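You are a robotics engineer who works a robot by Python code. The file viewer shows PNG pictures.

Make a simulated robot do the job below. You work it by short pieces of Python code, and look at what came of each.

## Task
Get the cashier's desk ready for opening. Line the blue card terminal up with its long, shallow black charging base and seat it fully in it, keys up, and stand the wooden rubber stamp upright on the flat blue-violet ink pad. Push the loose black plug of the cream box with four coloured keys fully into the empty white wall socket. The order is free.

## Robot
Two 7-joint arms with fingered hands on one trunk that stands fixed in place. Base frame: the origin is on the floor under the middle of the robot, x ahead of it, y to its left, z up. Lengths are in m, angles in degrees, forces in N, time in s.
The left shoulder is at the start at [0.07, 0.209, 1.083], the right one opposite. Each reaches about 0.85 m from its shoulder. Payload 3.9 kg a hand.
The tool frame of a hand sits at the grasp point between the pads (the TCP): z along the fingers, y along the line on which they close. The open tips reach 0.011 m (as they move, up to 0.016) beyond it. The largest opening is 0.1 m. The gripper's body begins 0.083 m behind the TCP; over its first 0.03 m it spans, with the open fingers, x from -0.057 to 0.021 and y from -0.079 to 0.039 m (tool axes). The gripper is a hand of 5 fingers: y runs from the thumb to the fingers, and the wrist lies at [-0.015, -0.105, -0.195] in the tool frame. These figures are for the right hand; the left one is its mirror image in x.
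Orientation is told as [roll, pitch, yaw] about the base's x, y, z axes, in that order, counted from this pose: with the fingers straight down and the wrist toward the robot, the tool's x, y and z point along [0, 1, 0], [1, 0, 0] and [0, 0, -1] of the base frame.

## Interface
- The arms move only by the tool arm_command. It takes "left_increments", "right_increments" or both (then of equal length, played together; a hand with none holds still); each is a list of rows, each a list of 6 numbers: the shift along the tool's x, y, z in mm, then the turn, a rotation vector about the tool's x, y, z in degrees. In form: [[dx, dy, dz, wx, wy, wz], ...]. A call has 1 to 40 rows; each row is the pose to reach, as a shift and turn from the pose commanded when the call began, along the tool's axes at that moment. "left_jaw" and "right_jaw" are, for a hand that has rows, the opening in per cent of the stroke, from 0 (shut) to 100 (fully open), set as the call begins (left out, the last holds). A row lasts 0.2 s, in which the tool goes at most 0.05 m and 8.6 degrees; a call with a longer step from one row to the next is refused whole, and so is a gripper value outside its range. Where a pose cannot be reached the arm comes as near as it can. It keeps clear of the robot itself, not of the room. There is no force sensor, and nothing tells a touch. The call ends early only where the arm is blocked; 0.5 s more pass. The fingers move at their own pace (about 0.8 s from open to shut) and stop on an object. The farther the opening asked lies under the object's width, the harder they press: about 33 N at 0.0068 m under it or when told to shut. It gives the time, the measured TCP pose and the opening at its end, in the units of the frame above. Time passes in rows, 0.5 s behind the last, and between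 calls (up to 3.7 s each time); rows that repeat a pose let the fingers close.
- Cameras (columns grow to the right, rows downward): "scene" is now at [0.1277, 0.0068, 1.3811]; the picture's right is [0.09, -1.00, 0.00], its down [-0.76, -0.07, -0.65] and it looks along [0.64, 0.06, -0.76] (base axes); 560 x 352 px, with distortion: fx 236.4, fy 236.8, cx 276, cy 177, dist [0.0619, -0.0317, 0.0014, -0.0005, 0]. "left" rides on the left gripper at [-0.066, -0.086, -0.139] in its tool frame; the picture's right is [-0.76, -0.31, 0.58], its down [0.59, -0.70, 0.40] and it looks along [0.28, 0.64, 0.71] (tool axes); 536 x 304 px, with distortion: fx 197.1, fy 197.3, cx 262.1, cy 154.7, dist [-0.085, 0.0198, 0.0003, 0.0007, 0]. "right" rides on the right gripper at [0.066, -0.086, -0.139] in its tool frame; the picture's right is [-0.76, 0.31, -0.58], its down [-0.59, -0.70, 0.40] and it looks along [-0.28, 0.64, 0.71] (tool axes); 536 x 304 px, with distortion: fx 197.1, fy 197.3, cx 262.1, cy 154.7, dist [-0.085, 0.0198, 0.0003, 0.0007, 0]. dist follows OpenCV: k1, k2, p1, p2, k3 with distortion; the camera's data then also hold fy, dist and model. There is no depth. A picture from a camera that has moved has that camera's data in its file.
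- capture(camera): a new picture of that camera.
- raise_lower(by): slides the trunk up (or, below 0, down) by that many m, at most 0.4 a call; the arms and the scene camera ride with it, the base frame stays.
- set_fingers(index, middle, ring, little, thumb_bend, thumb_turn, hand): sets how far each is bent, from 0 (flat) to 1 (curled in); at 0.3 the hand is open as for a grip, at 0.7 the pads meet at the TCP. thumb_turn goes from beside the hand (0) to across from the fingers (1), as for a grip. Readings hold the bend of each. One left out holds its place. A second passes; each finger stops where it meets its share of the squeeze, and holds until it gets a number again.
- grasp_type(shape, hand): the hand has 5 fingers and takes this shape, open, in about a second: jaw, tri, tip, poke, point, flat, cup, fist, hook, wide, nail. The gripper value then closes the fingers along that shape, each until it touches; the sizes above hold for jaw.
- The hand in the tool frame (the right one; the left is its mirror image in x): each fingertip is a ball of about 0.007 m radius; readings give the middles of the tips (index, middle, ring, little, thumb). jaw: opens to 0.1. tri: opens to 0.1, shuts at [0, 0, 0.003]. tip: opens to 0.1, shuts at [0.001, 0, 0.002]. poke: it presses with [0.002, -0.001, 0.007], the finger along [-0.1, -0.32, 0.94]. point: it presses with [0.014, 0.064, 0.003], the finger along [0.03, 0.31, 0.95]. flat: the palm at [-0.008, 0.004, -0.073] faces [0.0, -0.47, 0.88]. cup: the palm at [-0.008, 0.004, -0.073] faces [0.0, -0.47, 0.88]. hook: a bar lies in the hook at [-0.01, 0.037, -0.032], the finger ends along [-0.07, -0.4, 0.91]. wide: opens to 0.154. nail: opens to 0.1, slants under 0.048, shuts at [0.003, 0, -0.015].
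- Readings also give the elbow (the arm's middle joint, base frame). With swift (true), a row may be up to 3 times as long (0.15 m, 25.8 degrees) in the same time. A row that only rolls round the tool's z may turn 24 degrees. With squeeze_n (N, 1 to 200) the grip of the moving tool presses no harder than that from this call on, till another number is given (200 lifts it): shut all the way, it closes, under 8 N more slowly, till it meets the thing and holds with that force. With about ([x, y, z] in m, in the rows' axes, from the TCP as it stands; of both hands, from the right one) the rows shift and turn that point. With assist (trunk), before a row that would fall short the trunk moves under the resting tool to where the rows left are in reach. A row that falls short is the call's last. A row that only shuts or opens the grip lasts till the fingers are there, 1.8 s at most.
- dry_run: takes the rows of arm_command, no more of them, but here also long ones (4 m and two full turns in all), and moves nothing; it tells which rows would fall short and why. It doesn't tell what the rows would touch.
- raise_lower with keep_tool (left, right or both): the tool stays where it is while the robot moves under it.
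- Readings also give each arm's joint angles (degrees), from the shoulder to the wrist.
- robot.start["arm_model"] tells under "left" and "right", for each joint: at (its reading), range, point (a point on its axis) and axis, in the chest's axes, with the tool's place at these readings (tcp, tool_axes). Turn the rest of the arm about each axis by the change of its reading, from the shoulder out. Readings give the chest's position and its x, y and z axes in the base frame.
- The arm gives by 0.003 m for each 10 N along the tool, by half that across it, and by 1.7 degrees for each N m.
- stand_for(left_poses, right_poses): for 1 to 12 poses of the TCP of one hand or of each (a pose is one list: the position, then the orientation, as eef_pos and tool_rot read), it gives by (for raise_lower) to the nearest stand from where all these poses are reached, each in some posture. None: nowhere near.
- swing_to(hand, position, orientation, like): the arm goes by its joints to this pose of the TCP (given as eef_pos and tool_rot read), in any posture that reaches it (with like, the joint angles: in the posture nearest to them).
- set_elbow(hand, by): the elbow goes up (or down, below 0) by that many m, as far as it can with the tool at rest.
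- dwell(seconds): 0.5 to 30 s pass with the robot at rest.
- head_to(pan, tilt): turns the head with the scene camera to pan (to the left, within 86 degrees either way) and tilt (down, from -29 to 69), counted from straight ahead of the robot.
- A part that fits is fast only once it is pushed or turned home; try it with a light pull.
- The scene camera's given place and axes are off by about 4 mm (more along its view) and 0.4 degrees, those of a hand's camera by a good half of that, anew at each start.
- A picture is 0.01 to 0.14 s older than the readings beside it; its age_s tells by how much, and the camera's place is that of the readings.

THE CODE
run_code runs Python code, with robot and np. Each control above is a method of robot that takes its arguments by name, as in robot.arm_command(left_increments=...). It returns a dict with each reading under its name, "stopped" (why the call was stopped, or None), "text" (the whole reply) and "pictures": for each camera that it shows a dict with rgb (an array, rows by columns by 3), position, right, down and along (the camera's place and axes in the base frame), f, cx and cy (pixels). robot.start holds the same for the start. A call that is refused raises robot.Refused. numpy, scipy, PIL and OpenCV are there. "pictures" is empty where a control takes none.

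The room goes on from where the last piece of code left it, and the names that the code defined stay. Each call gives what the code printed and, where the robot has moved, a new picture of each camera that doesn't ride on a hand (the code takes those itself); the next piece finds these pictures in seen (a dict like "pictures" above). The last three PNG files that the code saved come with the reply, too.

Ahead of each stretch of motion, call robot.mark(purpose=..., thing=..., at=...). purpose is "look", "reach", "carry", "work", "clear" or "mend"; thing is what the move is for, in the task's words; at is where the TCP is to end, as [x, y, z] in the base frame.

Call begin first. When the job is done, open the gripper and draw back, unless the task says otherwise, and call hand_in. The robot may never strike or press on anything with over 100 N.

Request:
begin()

```text
The code runs in /workdir/runs/start0.
time: 0.0
left_eef_pos: [0.5121, 0.3435, 1.2227]
left_tool_rot: [0.0, 0.0, 11.4]
left_opening: 0.0996
left_shape: jaw
left_bend: [0.3, 0.3, 0.3, 0.3, 0.3, 0.98]
left_fingertips: [[-0.0054, 0.0553, 0.0001], [0.0113, 0.0572, 0.0039], [0.0282, 0.0585, -0.0002], [0.0431, 0.0537, -0.0209], [-0.0007, -0.0581, 0.0028]]
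left_joint angles: [129.4, 63.3, 97.0, 88.5, 38.8, 128.5, 167.2]
left_elbow: [0.1878, 0.4538, 1.1823]
right_eef_pos: [0.3512, -0.1024, 1.2204]
right_tool_rot: [-0.1, 0.1, 11.3]
right_opening: 0.0996
right_shape: jaw
right_bend: [0.3, 0.3, 0.3, 0.3, 0.3, 0.98]
right_fingertips: [[0.0058, 0.0544, 0.0002], [-0.0118, 0.0568, 0.0039], [-0.0279, 0.0568, 0.0006], [-0.0429, 0.0526, -0.0206], [-0.0005, -0.058, 0.0032]]
right_joint angles: [136.5, 51.8, 106.3, 115.4, 63.3, 128.6, -167.1]
right_elbow: [0.2003, -0.4156, 1.2354]
trunk travel left (down, up): [-0.725, 0.115]
chest position: [0.0003, 0.0003, 1.0837]
chest axes: [[1.0, 0.0, 0.0], [0.0, 1.0, 0.0], [0.0, 0.0, 1.0]]
head pan, tilt: [5.0, 49.8]
at 0 s; pictures: scene
```

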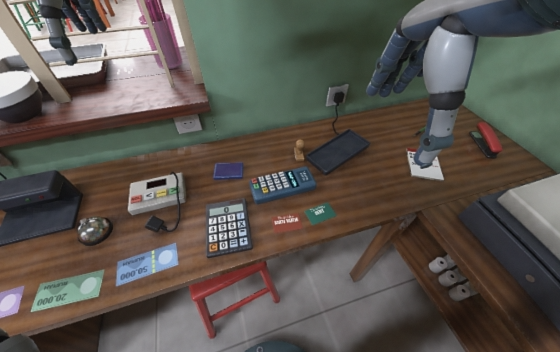

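```python
import numpy as np, cv2
from PIL import Image
print(robot.start.keys())
print({k:v for k,v in robot.start['pictures']['scene'].items() if k!='rgb'})
print(robot.start['arm_model'])
def save(p,name,scale=3,box=None):
    im=p['rgb'] if isinstance(p,dict) else p
    if box is not None:
        x0,y0,x1,y1=box; im=im[y0:y1,x0:x1]
    im=cv2.resize(np.ascontiguousarray(im),None,fx=scale,fy=scale,interpolation=cv2.INTER_CUBIC)
    Image.fromarray(im).save(name)
P0=robot.start['pictures']['scene']
save(P0,'s0.png',3)
L0=robot.capture(camera='left'); R0=robot.capture(camera='right')
print(L0.keys(), L0['text'])
save(L0['pictures']['left'],'l0.png',3); save(R0['pictures']['right'],'r0.png',3)
```

```text
dict_keys(['stopped', 'text', 'time', 'left_eef_pos', 'left_tool_rot', 'left_opening', 'left_shape', 'left_bend', 'left_fingertips', 'left_joint angles', 'left_elbow', 'right_eef_pos', 'right_tool_rot', 'right_opening', 'right_shape', 'right_bend', 'right_fingertips', 'right_joint angles', 'right_elbow', 'trunk travel left (down, up)', 'chest position', 'chest axes', 'head pan, tilt', 'pictures', 'arm_model'])
{'position': array([0.1277, 0.0068, 1.3811]), 'right': array([ 0.0873, -0.9962,  0.    ]), 'down': array([-0.7611, -0.0667, -0.6452]), 'along': array([ 0.6427,  0.0563, -0.764 ]), 'f': 236.4, 'cx': 276.0, 'cy': 177.0, 'fy': 236.8, 'dist': array([ 0.0619, -0.0317,  0.0014, -0.0005,  0.    ]), 'model': 'radial', 'age_s': 0.019}
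{'left': {'at': [129.41, 63.35, 97.0, 88.54, 38.84, 128.48, 167.19], 'range': [[-66.0, 170.0], [-23.0, 147.0], [-147.0, 147.0], [2.0, 144.0], [-164.0, 164.0], [-164.0, 164.0], [-172.0, 172.0]], 'point': [[0.07, 0.1395, 0.0], [0.07, 0.2087, 0.0], [0.0999, 0.286, 0.0246], [0.1879, 0.453, 0.1016], [0.2642, 0.4343, 0.1812], [0.4054, 0.3376, 0.3334], [0.4379, 0.344, 0.2894]], 'axis': [[0.0, -1.0, 0.0], [-0.6349, 0.0, 0.7726], [-0.3466, -0.8937, -0.2848], [0.7144, -0.0547, -0.6976], [-0.6165, 0.4224, -0.6644], [-0.6104, 0.7395, 0.2837], [-0.5902, -0.1173, 0.7987]], 'slides': [False, False, False, False, False, False, False], 'tcp': [0.5115, 0.3434, 0.1384], 'tool_axes': [[-0.1953, 0.9808, -0.0003], [0.9808, 0.1952, -0.0001], [-0.0001, -0.0003, -1.0]]}, 'right': {'at': [136.54, 51.77, 106.33, 115.38, 63.32, 128.62, -167.05], 'range': [[-66.0, 170.0], [-23.0, 147.0], [-147.0, 147.0], [2.0, 144.0], [-164.0, 164.0], [-164.0, 164.0], [-172.0, 172.0]], 'point': [[0.07, -0.1395, 0.0], [0.07, -0.2088, 0.0], [0.1068, -0.2767, 0.0388], [0.202, -0.4175, 0.1514], [0.2283, -0.3368, 0.2242], [0.2516, -0.1368, 0.3334], [0.284, -0.1303, 0.2895]], 'axis': [[0.0, -1.0, 0.0], [0.7259, 0.0, -0.6878], [0.4257, -0.7855, 0.4492], [-0.8485, -0.174, 0.4998], [0.1016, 0.8733, 0.4765], [-0.0212, 0.8566, -0.5156], [0.5901, 0.1178, -0.7987]], 'slides': [False, False, False, False, False, False, False], 'tcp': [0.3518, -0.1014, 0.1385], 'tool_axes': [[-0.1948, 0.9809, 0.0007], [0.9808, 0.1948, 0.0], [-0.0002, 0.0007, -1.0]]}}
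dict_keys(['stopped', 'text', 'taken', 'pictures']) taken
at 0 s; pictures: s0.png, l0.png, r0.png
```

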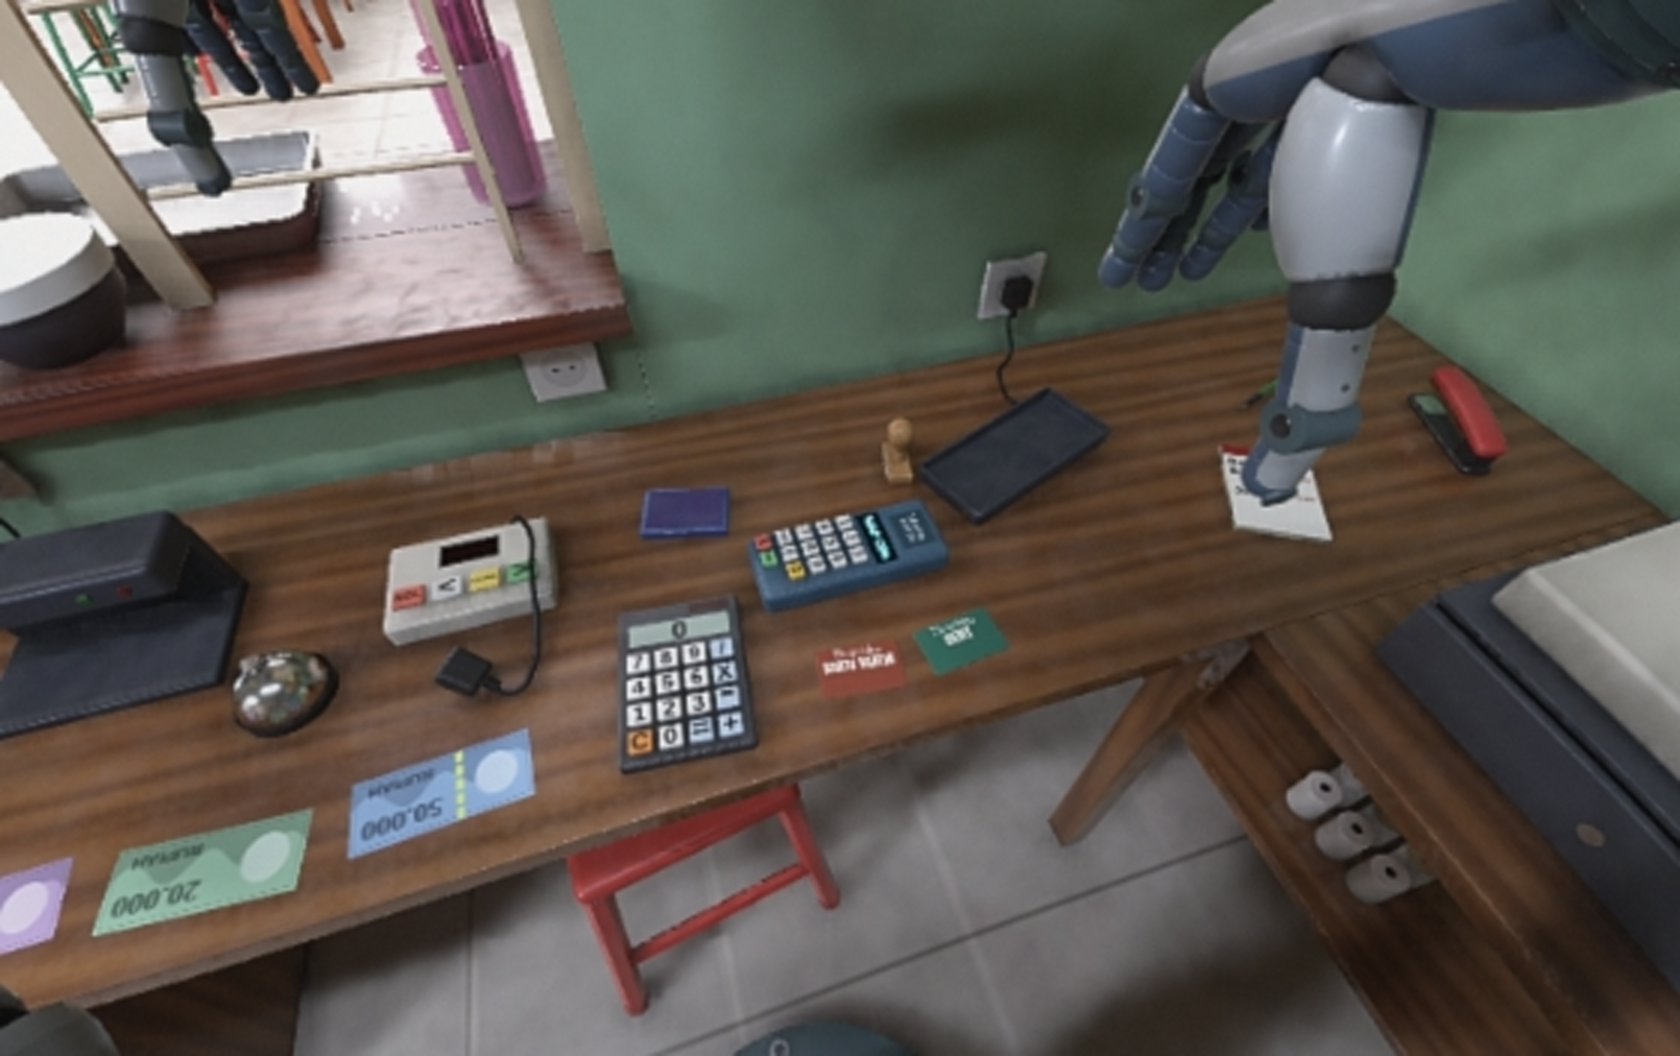

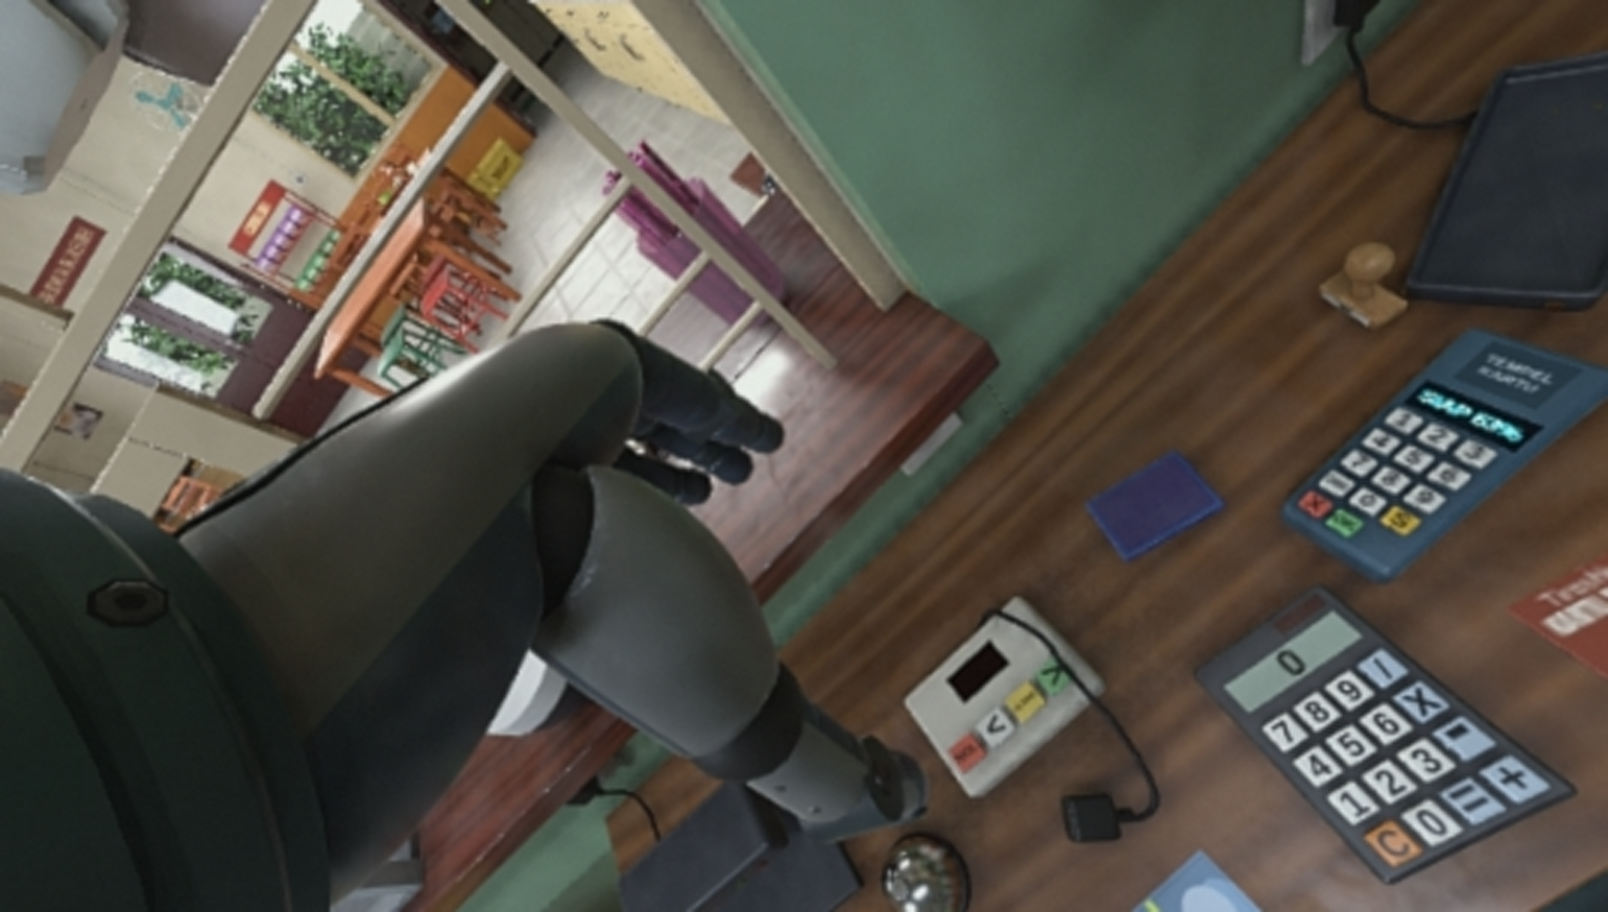

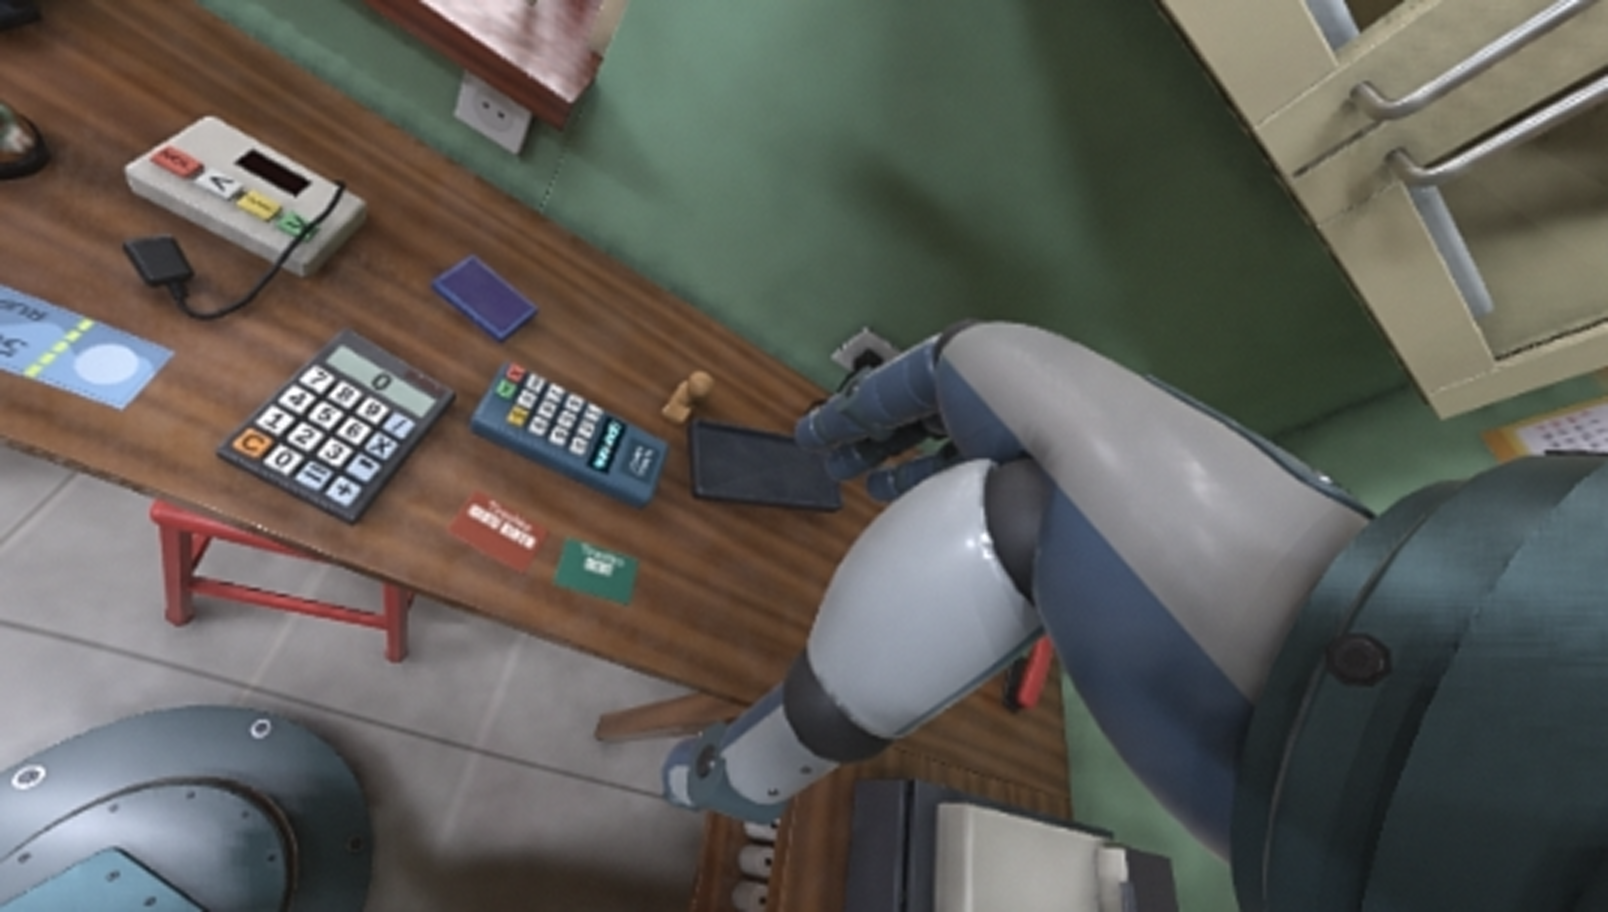

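```python
def cap(cam,n=6):
    ps=[robot.capture(camera=cam)['pictures'][cam] for _ in range(n)]
    p=dict(ps[-1]); p['rgb']=np.clip(np.mean([q['rgb'].astype(float) for q in ps],0)+.5,0,255).astype(np.uint8)
    return p
def K(p): return np.array([[p['f'],0,p['cx']],[0,p['fy'],p['cy']],[0,0,1.]])
def Rm(p):
    R=np.array([p['right'],p['down'],p['along']],float)
    u,s,vt=np.linalg.svd(R); return u@vt
def ray(p,uv):
    q=cv2.undistortPointsIter(np.array([[uv]],float),K(p),np.array(p['dist'],float),None,None,(cv2.TERM_CRITERIA_COUNT|cv2.TERM_CRITERIA_EPS,100,1e-10))[0,0]
    d=Rm(p).T@np.array([q[0],q[1],1.]); return np.array(p['position'],float),d/np.linalg.norm(d)
def proj(p,X):
    X=np.atleast_2d(np.array(X,float)); Xc=(X-p['position'])@Rm(p).T
    return cv2.projectPoints(Xc,np.zeros(3),np.zeros(3),K(p),np.array(p['dist'],float))[0][:,0]
def onz(p,uv,z):
    o,d=ray(p,uv); return o+d*(z-o[2])/d[2]
def tri(obs):
    A=np.zeros((3,3));b=np.zeros(3)
    for p,uv in obs:
        o,d=ray(p,uv);M=np.eye(3)-np.outer(d,d);A+=M;b+=M@o
    X=np.linalg.solve(A,b)
    return X,[np.round(proj(p,X)[0]-uv,1) for p,uv in obs]
def zoom(p,box,name,scale=10,gamma=1.0,marks=None,grid=10,lines=None):
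    x0,y0,x1,y1=box
    im=p['rgb'][y0:y1,x0:x1].astype(float)/255
    im=(im**gamma*255).astype(np.uint8)
    im=cv2.resize(im,None,fx=scale,fy=scale,interpolation=cv2.INTER_CUBIC)
    im=np.ascontiguousarray(im)
    f=lambda u,v:(int(round((u-x0+.5)*scale-.5)),int(round((v-y0+.5)*scale-.5)))
    if grid:
      for x in range((x0//grid+1)*grid,x1,grid):
        a=f(x,0)[0]; cv2.line(im,(a,0),(a,8),(255,255,0),1); cv2.putText(im,str(x),(a-12,20),0,.4,(255,255,0),1)
        for y in range((y0//grid+1)*grid,y1,grid): cv2.circle(im,f(x,y),1,(255,255,0),-1)
      for y in range((y0//grid+1)*grid,y1,grid):
        a=f(0,y)[1]; cv2.line(im,(0,a),(8,a),(255,255,0),1); cv2.putText(im,str(y),(10,a+4),0,.4,(255,255,0),1)
    if marks is not None:
        for u,v in marks: cv2.circle(im,f(u,v),3,(255,0,0),-1)
    if lines is not None:
        for a,b in lines: cv2.line(im,f(*a),f(*b),(0,255,0),1,cv2.LINE_AA)
    if name: Image.fromarray(im).save(name)
    return im
S0=cap('scene');L0=cap('left');R0=cap('right')
for p in (S0,L0,R0): print({k:v for k,v in p.items() if k!='rgb'})
zoom(S0,(235,110,385,220),'a.png',10,0.75)
zoom(L0,(415,0,536,205),'b.png',7,0.65)
zoom(R0,(135,75,295,185),'c.png',10,0.75)
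```

```text
{'position': array([0.1277, 0.0068, 1.3811]), 'right': array([ 0.0873, -0.9962,  0.    ]), 'down': array([-0.7611, -0.0667, -0.6452]), 'along': array([ 0.6427,  0.0563, -0.764 ]), 'f': 236.4, 'cx': 276.0, 'cy': 177.0, 'fy': 236.8, 'dist': array([ 0.0619, -0.0317,  0.0014, -0.0005,  0.    ]), 'model': 'radial', 'age_s': 0.019}
{'position': array([0.4392, 0.2615, 1.3611]), 'right': array([-0.1542, -0.8017, -0.5775]), 'down': array([-0.8044,  0.4413, -0.3978]), 'along': array([ 0.5737,  0.4031, -0.7129]), 'f': 197.1, 'cx': 262.1, 'cy': 154.7, 'fy': 197.3, 'dist': array([-0.085 ,  0.0198,  0.0003,  0.0007,  0.    ]), 'model': 'radial', 'age_s': 0.024}
{'position': array([ 0.2567, -0.0529,  1.3608]), 'right': array([ 0.4482, -0.6832,  0.5765]), 'down': array([-0.5752, -0.7141, -0.399 ]), 'along': array([ 0.6842, -0.1527, -0.713 ]), 'f': 197.1, 'cx': 262.1, 'cy': 154.7, 'fy': 197.3, 'dist': array([-0.085 ,  0.0198,  0.0003,  0.0007,  0.    ]), 'model': 'radial', 'age_s': 0.023}
at 0 s; pictures: a.png, b.png, c.png
```

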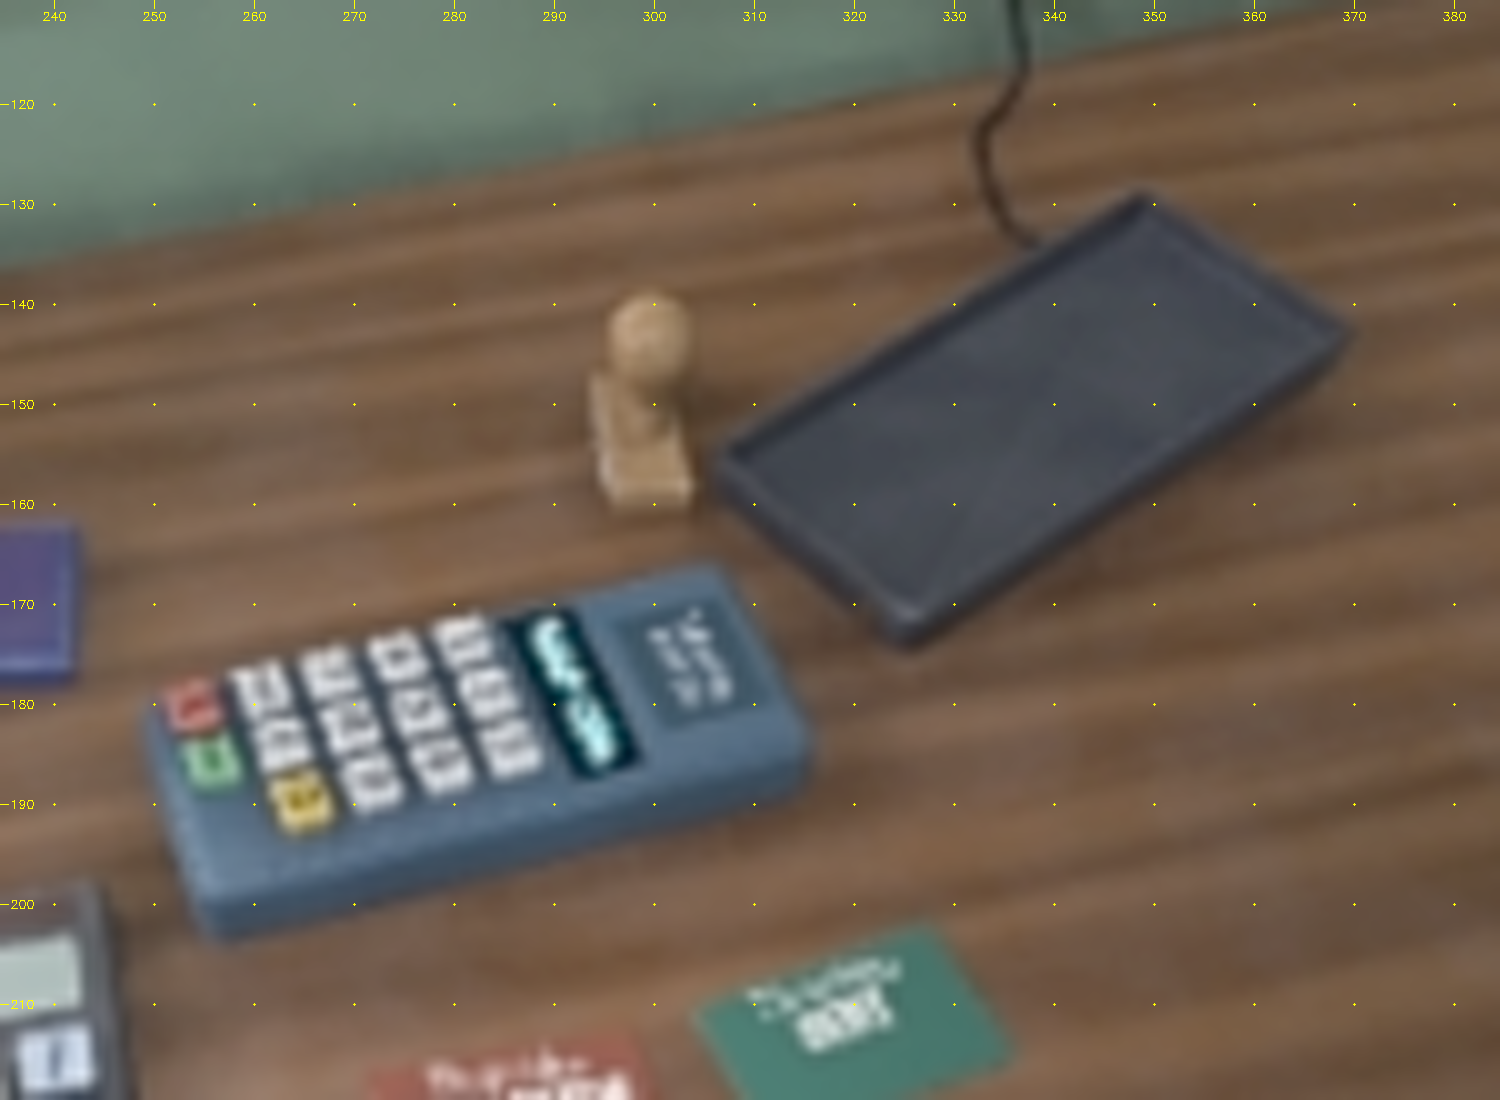

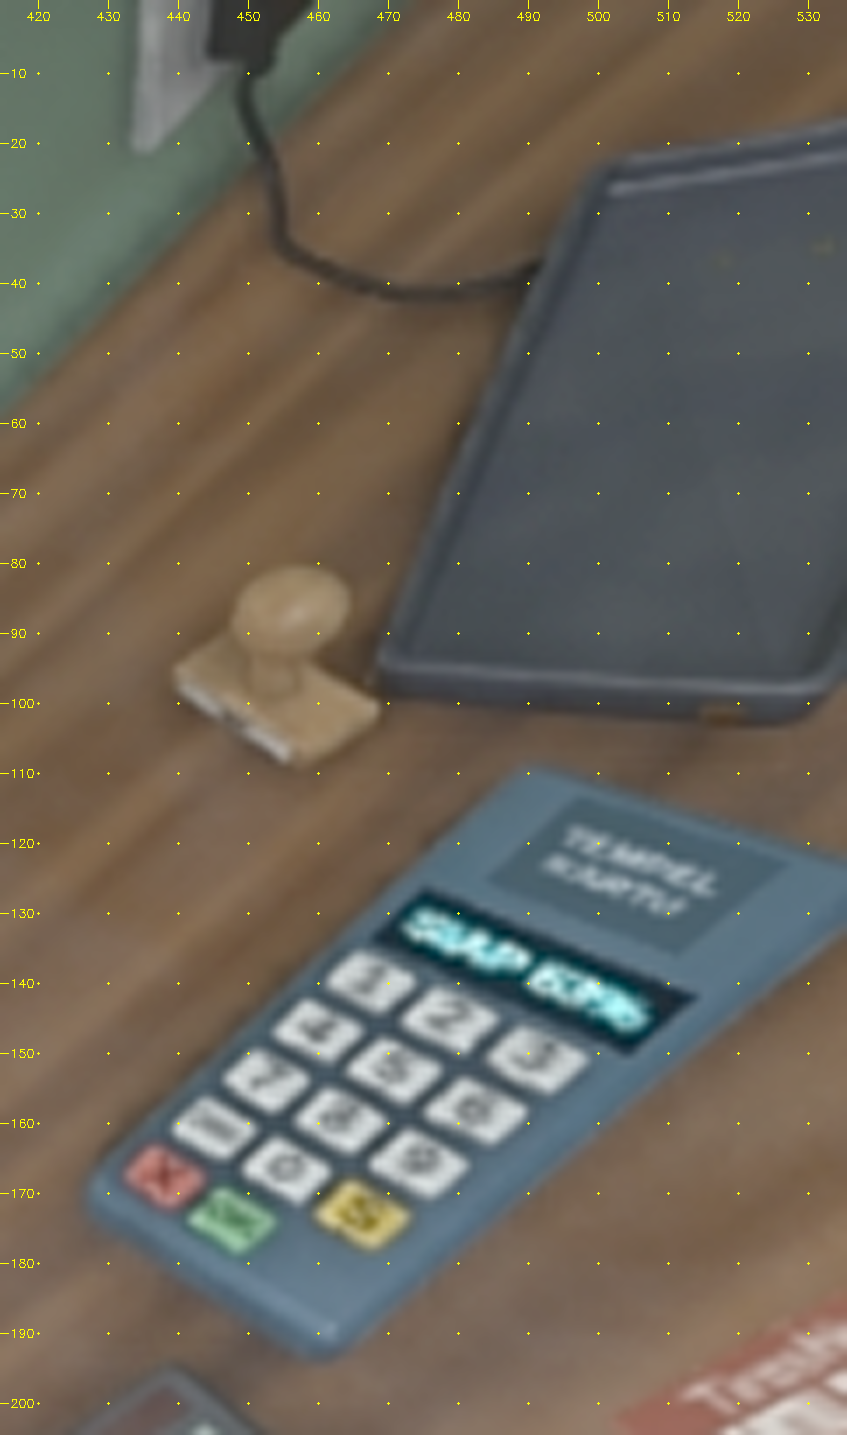

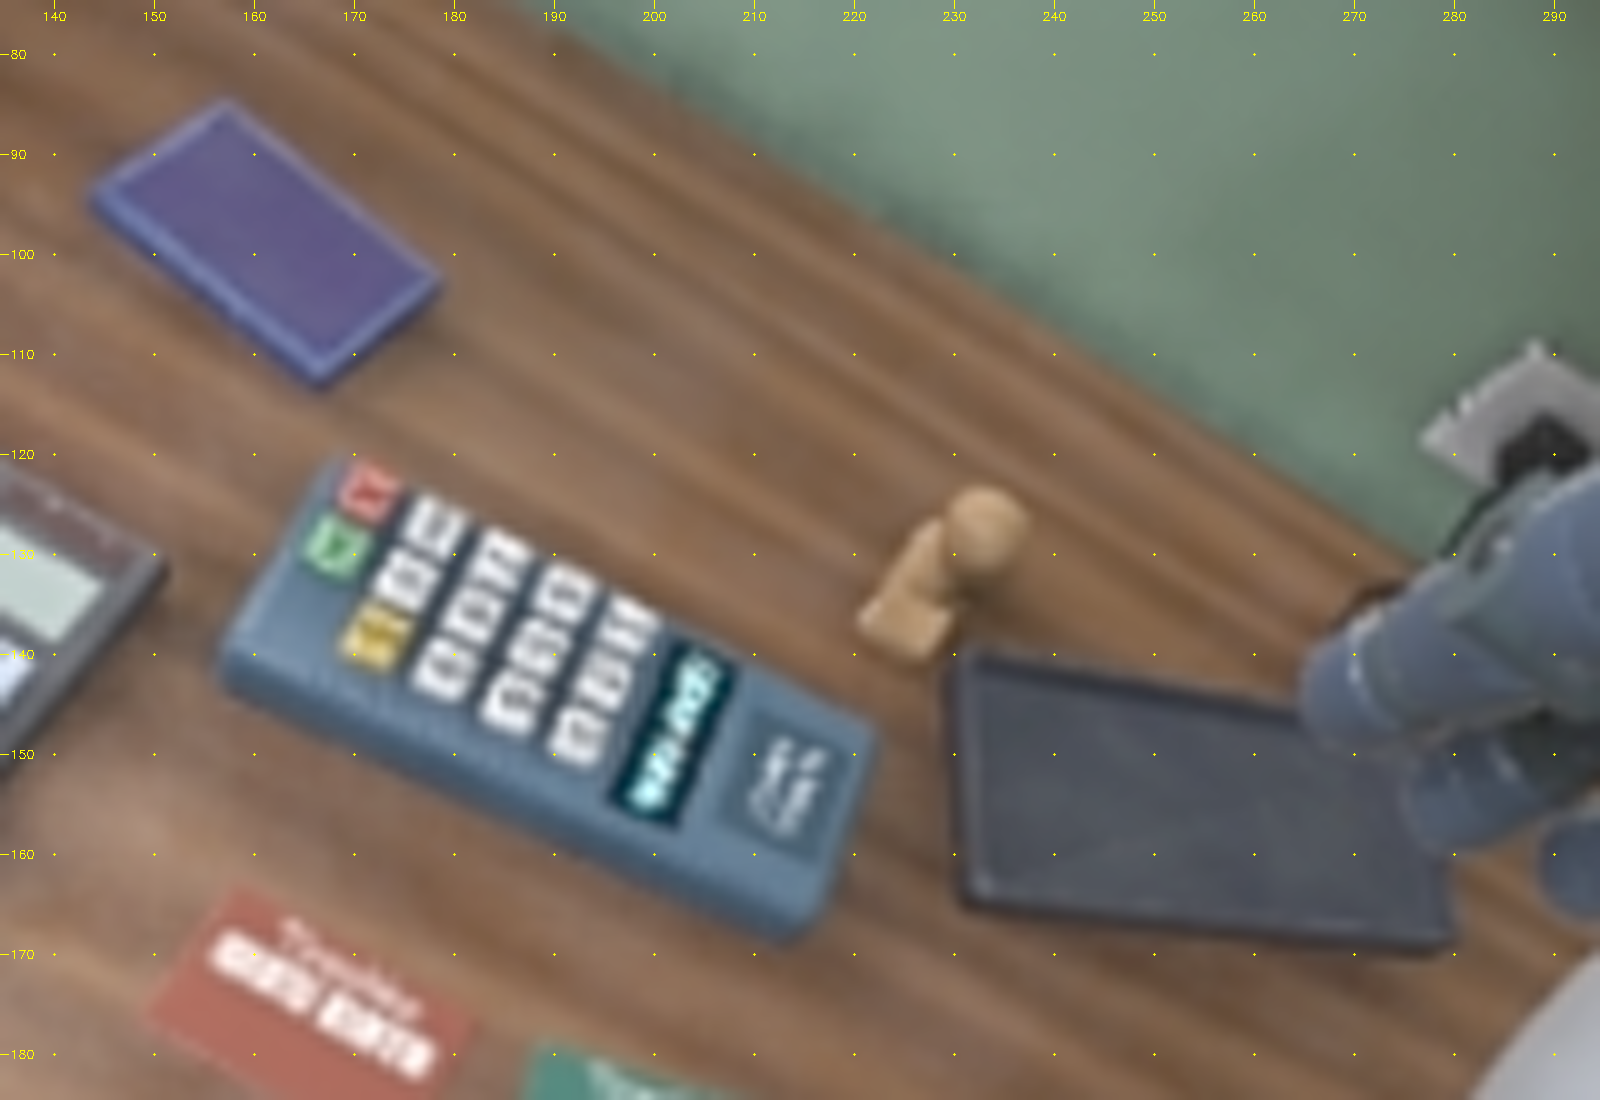

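```python
zoom(S0,(110,105,260,260),'a.png',9,0.75)
zoom(L0,(285,125,430,304),'b.png',8,0.65)
zoom(R0,(25,10,195,140),'c.png',9,0.75)
```

```text
at 0 s; pictures: a.png, b.png, c.png
```

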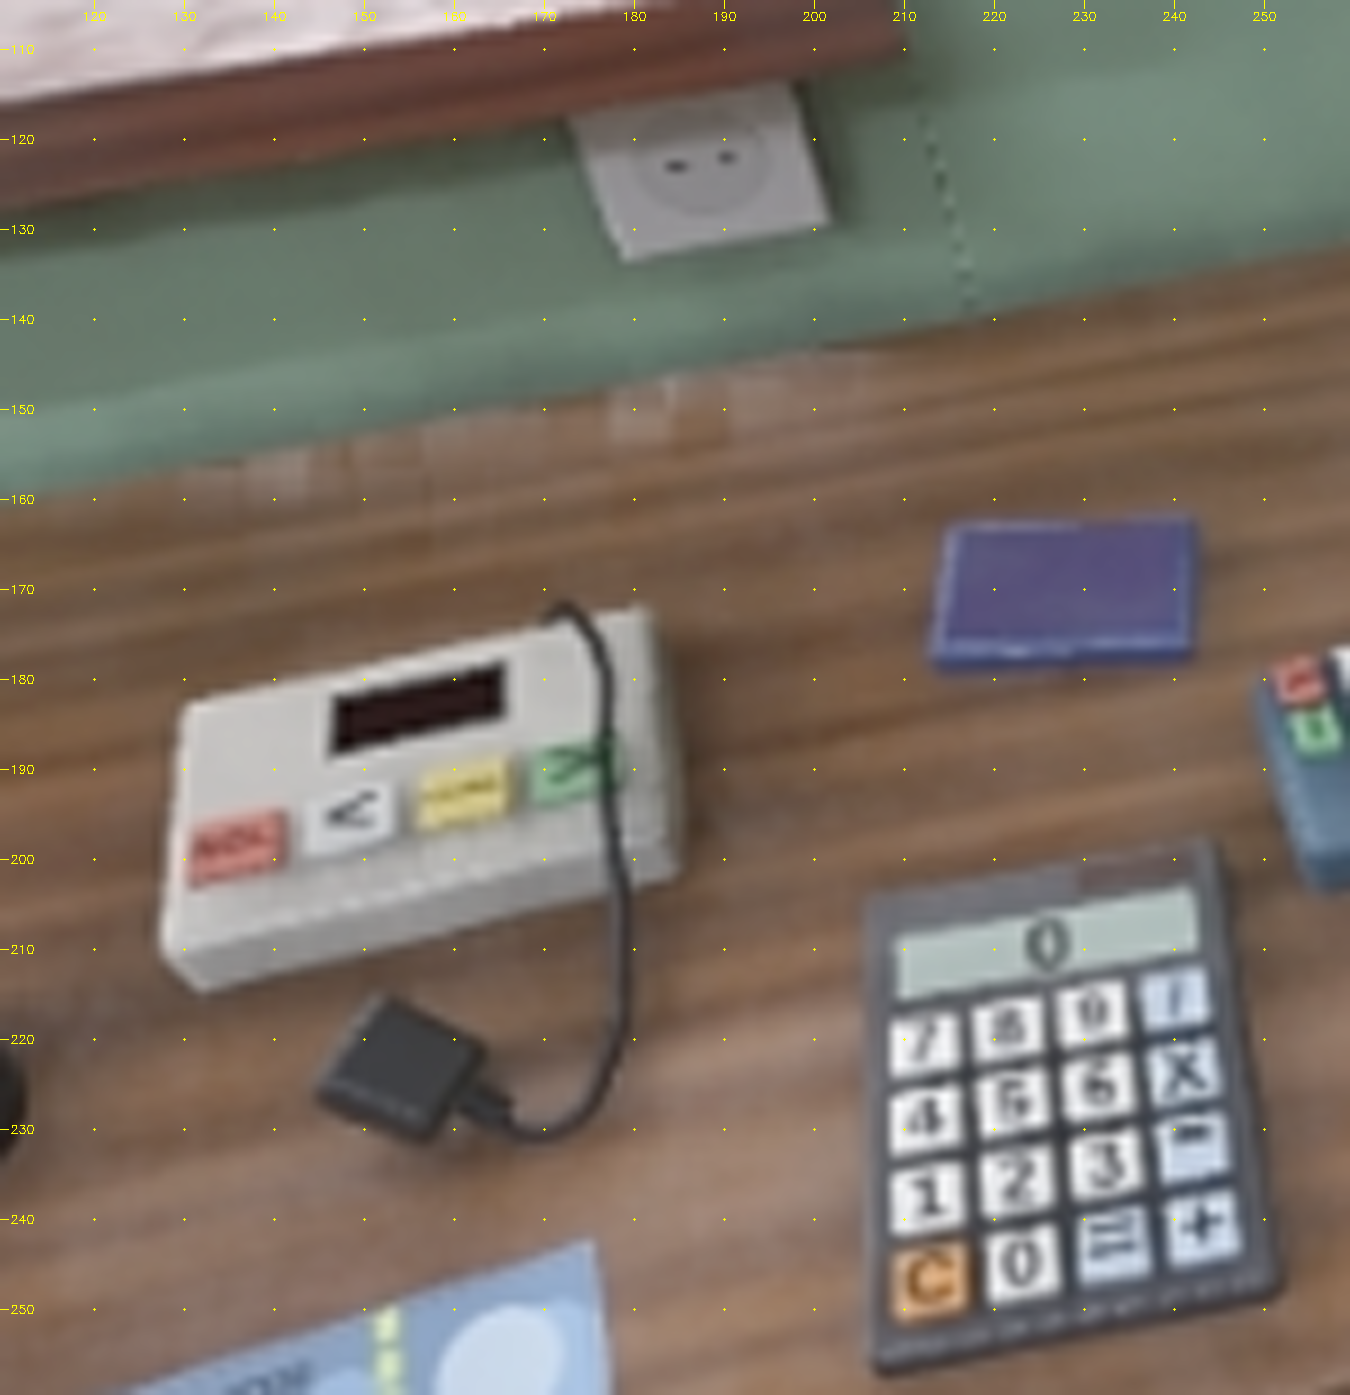

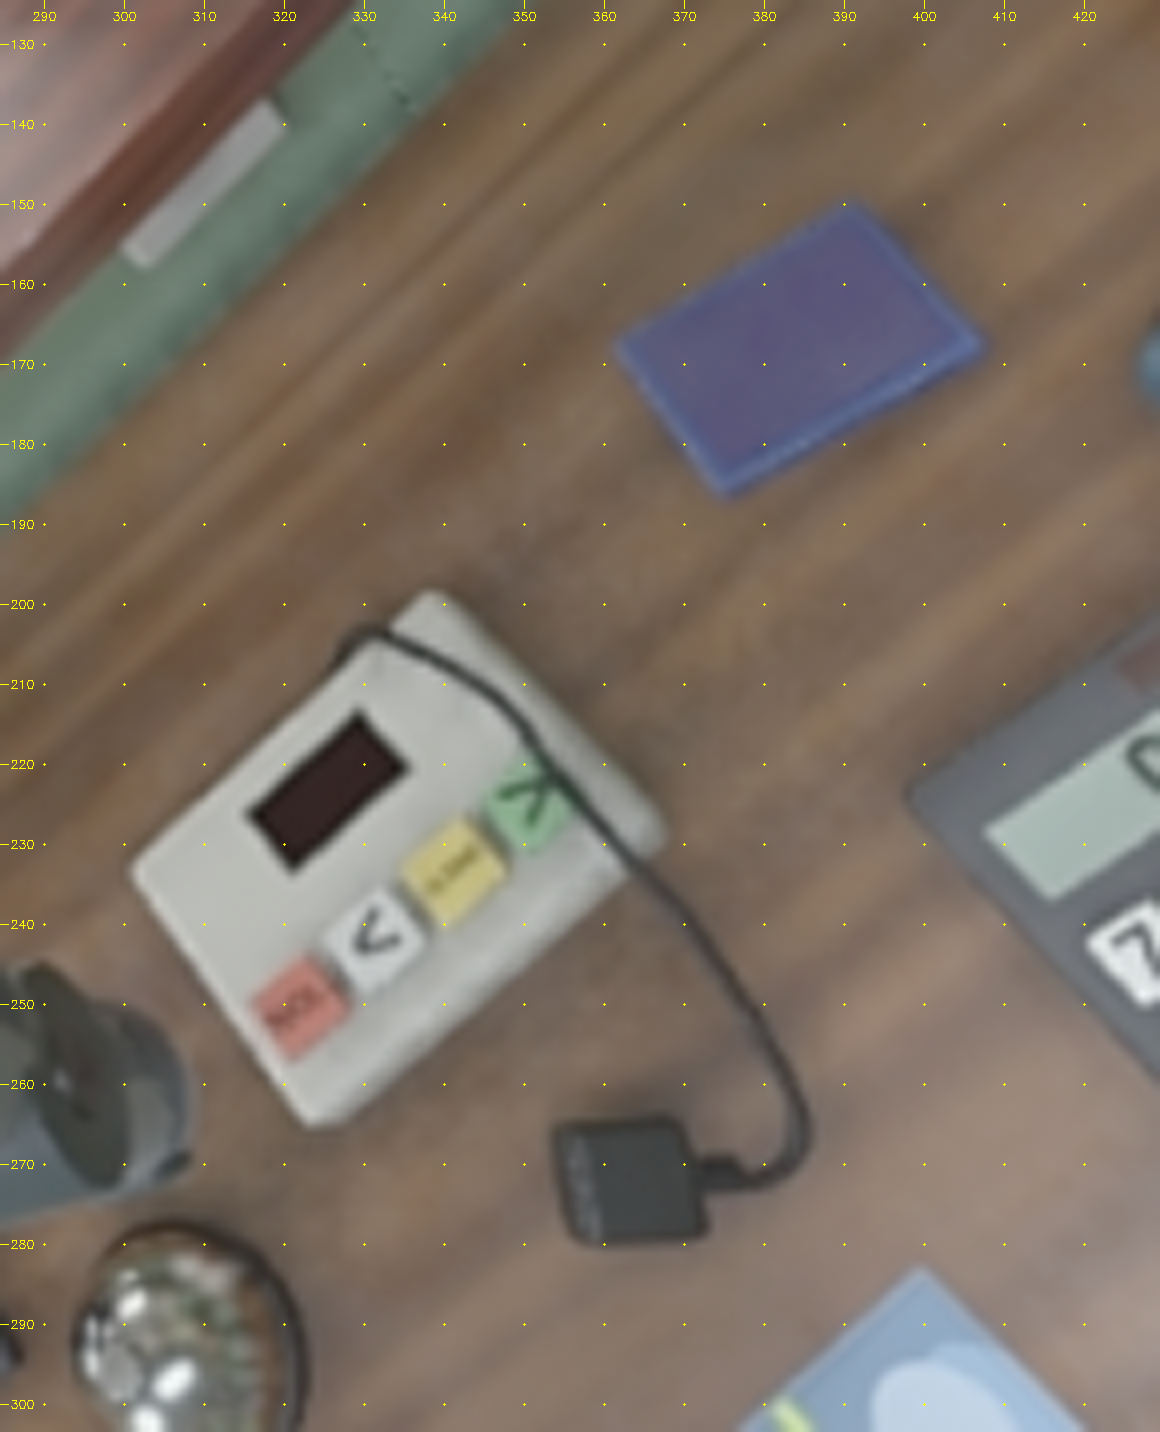

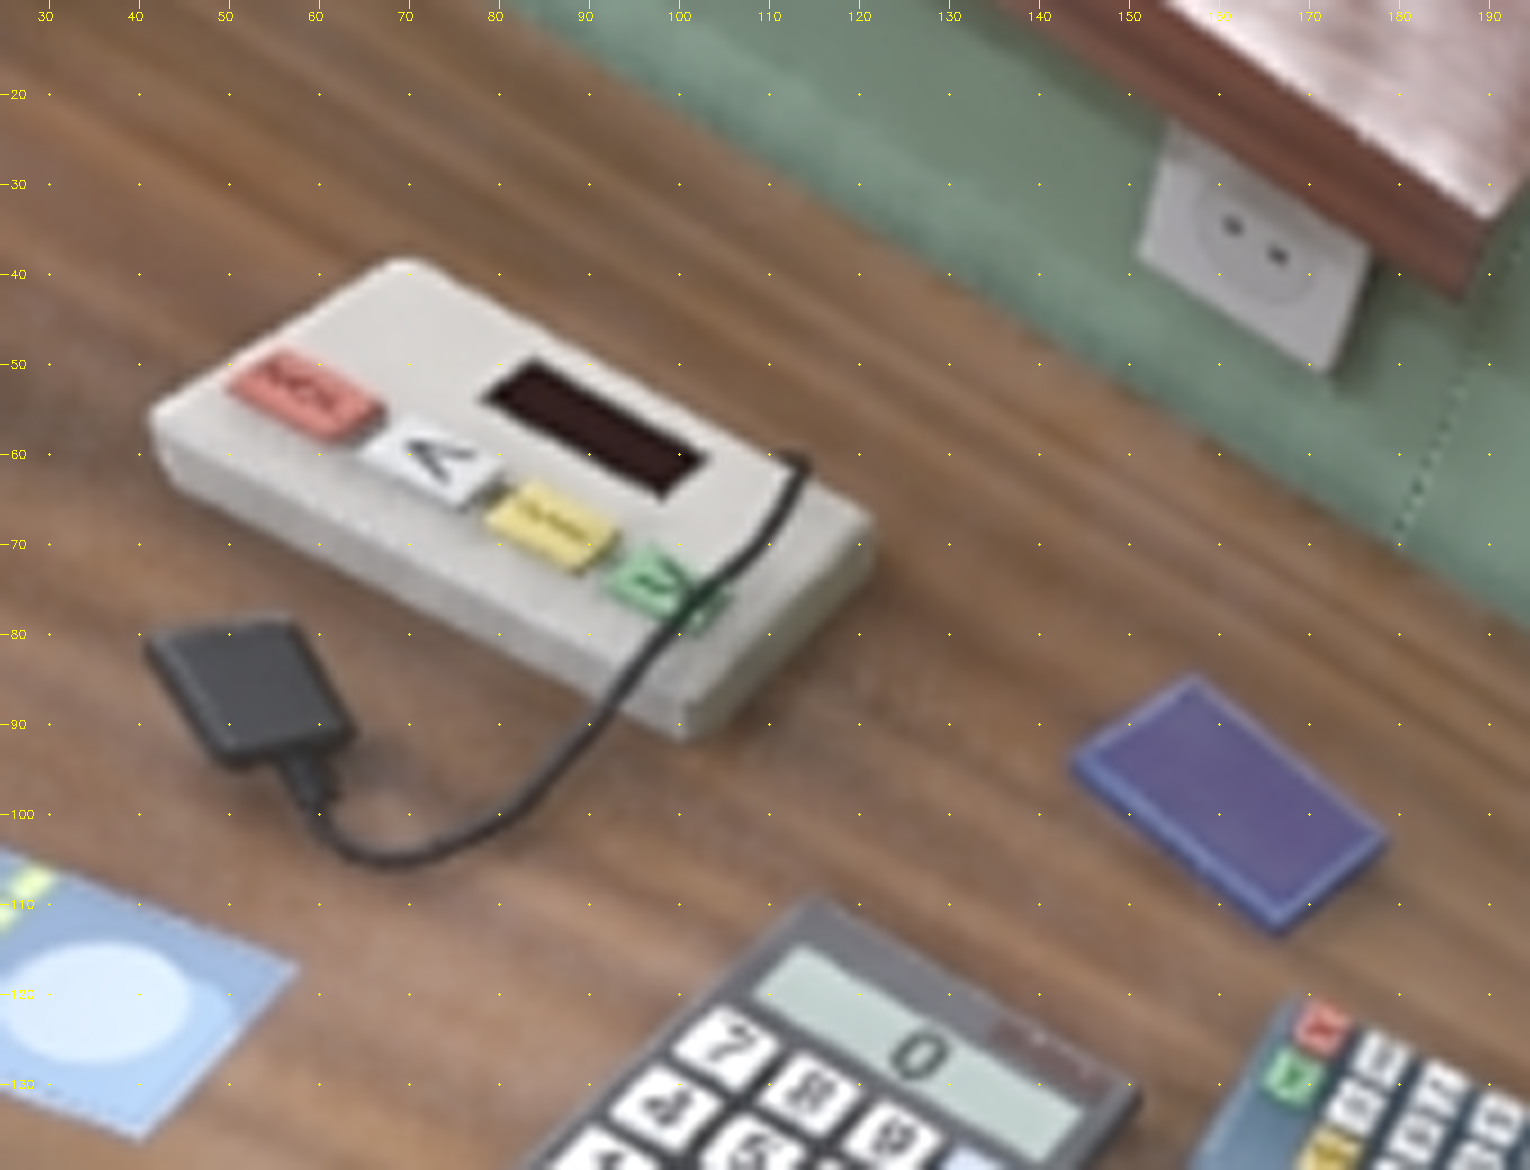

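```python
np.set_printoptions(precision=4,suppress=True,linewidth=160)
pts={
'note corner':[(S0,(175.5,242.3)),(L0,(399.5,282.7)),(R0,(57.9,117.0))],
'disp TL':[(S0,(146.3,182.2)),(L0,(315.2,226.3)),(R0,(83.7,49.3))],
'disp TR':[(S0,(165.6,177.8)),(L0,(329.3,213.0)),(R0,(103.2,60.5))],
'disp BR':[(S0,(165.9,184.3)),(L0,(335.8,220.5)),(R0,(98.3,65.1))],
'disp BL':[(S0,(146.0,188.9)),(L0,(321.0,233.7)),(R0,(78.0,53.8))],
'calc0':[(S0,(226.0,209.5)),(R0,(126.7,127.0))],
'pad FL':[(S0,(215.0,162.6)),(L0,(361.8,167.8)),(R0,(157.2,84.8))],
'pad FR':[(S0,(242.3,162.1)),(L0,(391.3,149.8)),(R0,(178.3,103.0))],
'pad NR':[(S0,(241.8,176.0)),(L0,(407.0,167.2)),(R0,(166.5,111.5))],
'pad NL':[(S0,(213.3,177.0)),(L0,(374.8,185.7)),(R0,(144.0,93.7))],
'knob':[(S0,(299.6,143.3)),(L0,(456.2,86.7)),(R0,(233.3,127.6))],
'Xkey':[(S0,(254.0,180.0)),(L0,(438.0,167.5)),(R0,(171.4,123.8))],
'OKkey':[(S0,(255.7,185.7)),(L0,(447.7,173.9)),(R0,(168.3,129.3))],
'Ykey':[(S0,(264.8,189.6)),(L0,(466.3,173.0)),(R0,(172.2,138.3))],
'3key':[(S0,(285.6,184.5)),(L0,(491.2,150.7)),(R0,(192.5,148.3))],
'holeL':[(S0,(184.7,123.0)),(R0,(161.5,34.6))],
'holeR':[(S0,(190.3,122.0)),(R0,(166.5,37.9))],
'sockBL':[(S0,(178.8,133.7)),(L0,(302.6,158.3)),(R0,(150.8,38.0))],
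'sockBR':[(S0,(201.8,129.3)),(L0,(320.3,140.0)),(R0,(172.0,51.2))],
'base FL':[(S0,(306.5,155.3)),(L0,(469,94)),(R0,(230.5,139.3))],
'base NL':[(S0,(325.3,171.3)),(L0,(531.5,98.3)),(R0,(231.8,163.8))],
'base FR':[(S0,(348.8,128.6)),(L0,(500.5,22.5))],
'base NR':[(S0,(370,142.5)),(R0,(280,168.3))],
'plug A':[(S0,(152.3,214.8)),(L0,(353.6,265.2)),(R0,(56.8,77.8))],
'plug tail':[(S0,(165.8,228.8)),(L0,(377,271.7)),(R0,(59.6,98.8))],
'sill corner bot':[(S0,(210,111)),(R0,(186.8,43))],
}
X={}
for k,v in pts.items():
    X[k],e=tri(v); print(k,X[k],e)
```

```text
note corner [0.3968 0.3103 0.7534] [array([ 0.6, -0.6]), array([-0.4,  0.1]), array([-0.8,  0.4])]
disp TL [0.5712 0.4578 0.7875] [array([ 0.6, -0.3]), array([-0.3,  0.2]), array([-0.4,  0. ])]
disp TR [0.5937 0.4057 0.7867] [array([ 0.4, -0.1]), array([-0.2,  0.3]), array([-0.1, -0.1])]
disp BR [0.5692 0.3952 0.7861] [array([ 0.4, -0.3]), array([-0.2, -0. ]), array([-0.5,  0.1])]
disp BL [0.5475 0.4483 0.7858] [array([ 0.8, -0.5]), array([-0.4,  0.2]), array([-0.7,  0.2])]
calc0 [0.5084 0.1952 0.7588] [array([-0.2, -0.2]), array([0. , 0.3])]
pad FL [0.6896 0.2726 0.7699] [array([0.3, 0. ]), array([-0.1,  0. ]), array([-0.2, -0.1])]
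pad FR [0.7046 0.1793 0.7659] [array([-0.1, -0.1]), array([0. , 0.4]), array([0.4, 0. ])]
pad NR [0.6399 0.1704 0.7684] [array([-0.5, -0.6]), array([-0. ,  0.4]), array([0.3, 0.7])]
pad NL [0.6272 0.2635 0.7665] [array([ 0.1, -0.2]), array([-0.1,  0.1]), array([-0.2,  0.1])]
knob [ 0.7653 -0.0205  0.8185] [array([-0.2, -0.4]), array([-0.1,  0.3]), array([0.1, 0.4])]
Xkey [0.6018 0.1191 0.7976] [array([-0. , -0.4]), array([-0.2,  0.2]), array([-0.1,  0.4])]
OKkey [0.5809 0.1106 0.7957] [array([ 0. , -0.5]), array([-0.2,  0.2]), array([-0.1,  0.4])]
Ykey [0.5686 0.0806 0.7954] [array([-0.1, -0.5]), array([-0.2,  0.3]), array([-0. ,  0.5])]
3key [0.5944 0.0174 0.7957] [array([-0.1, -0.6]), array([-0.3,  0.6]), array([0.1, 0.5])]
holeL [0.7921 0.3911 0.8551] [array([0. , 0.1]), array([ 0. , -0.1])]
holeR [0.7964 0.3716 0.8576] [array([0. , 0.1]), array([ 0. , -0.1])]
sockBL [0.783  0.4227 0.8128] [array([ 0.1, -0.2]), array([-0.1,  0.2]), array([0.1, 0.1])]
sockBR [0.8142 0.3462 0.8145] [array([-0. , -0.2]), array([-0. ,  0.4]), array([0.2, 0.1])]
base FL [ 0.7516 -0.047   0.777 ] [array([-0.8, -0.8]), array([-0.1,  1. ]), array([0.7, 0.8])]
base NL [ 0.676  -0.1123  0.7783] [array([-0.4, -0.3]), array([-0.2,  1.1]), array([0.7, 0.2])]
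base FR [ 0.9043 -0.215   0.786 ] [array([ 0.2, -0.3]), array([-0.2,  0.6])]
base NR [ 0.8062 -0.2697  0.8058] [array([-1.2, -0.7]), array([0.3, 1.1])]
plug A [0.4539 0.3877 0.7923] [array([-0.1, -0.2]), array([ 0.1, -0.5]), array([-0.6,  0.2])]
plug tail [0.4283 0.3464 0.7669] [array([ 0.3, -0.6]), array([-0.3,  0.1]), array([-0.6,  0.5])]
sill corner bot [0.787  0.2857 0.9162] [array([-0.1, -0.2]), array([-0. ,  0.2])]
at 0 s; pictures: none, as the robot has not moved
```

```python
a=zoom(S0,(138,205,178,240),None,16,0.5,grid=5)
b=zoom(L0,(347,255,387,290),None,16,0.5,grid=5)
c=zoom(R0,(35,72,75,107),None,16,0.5,grid=5)
d=zoom(S0,(318,80,358,115),None,16,0.5,grid=5)
Image.fromarray(np.vstack([np.hstack([a,b]),np.hstack([c,d])])).save('a.png')
```

```text
at 0 s; pictures: a.png
```

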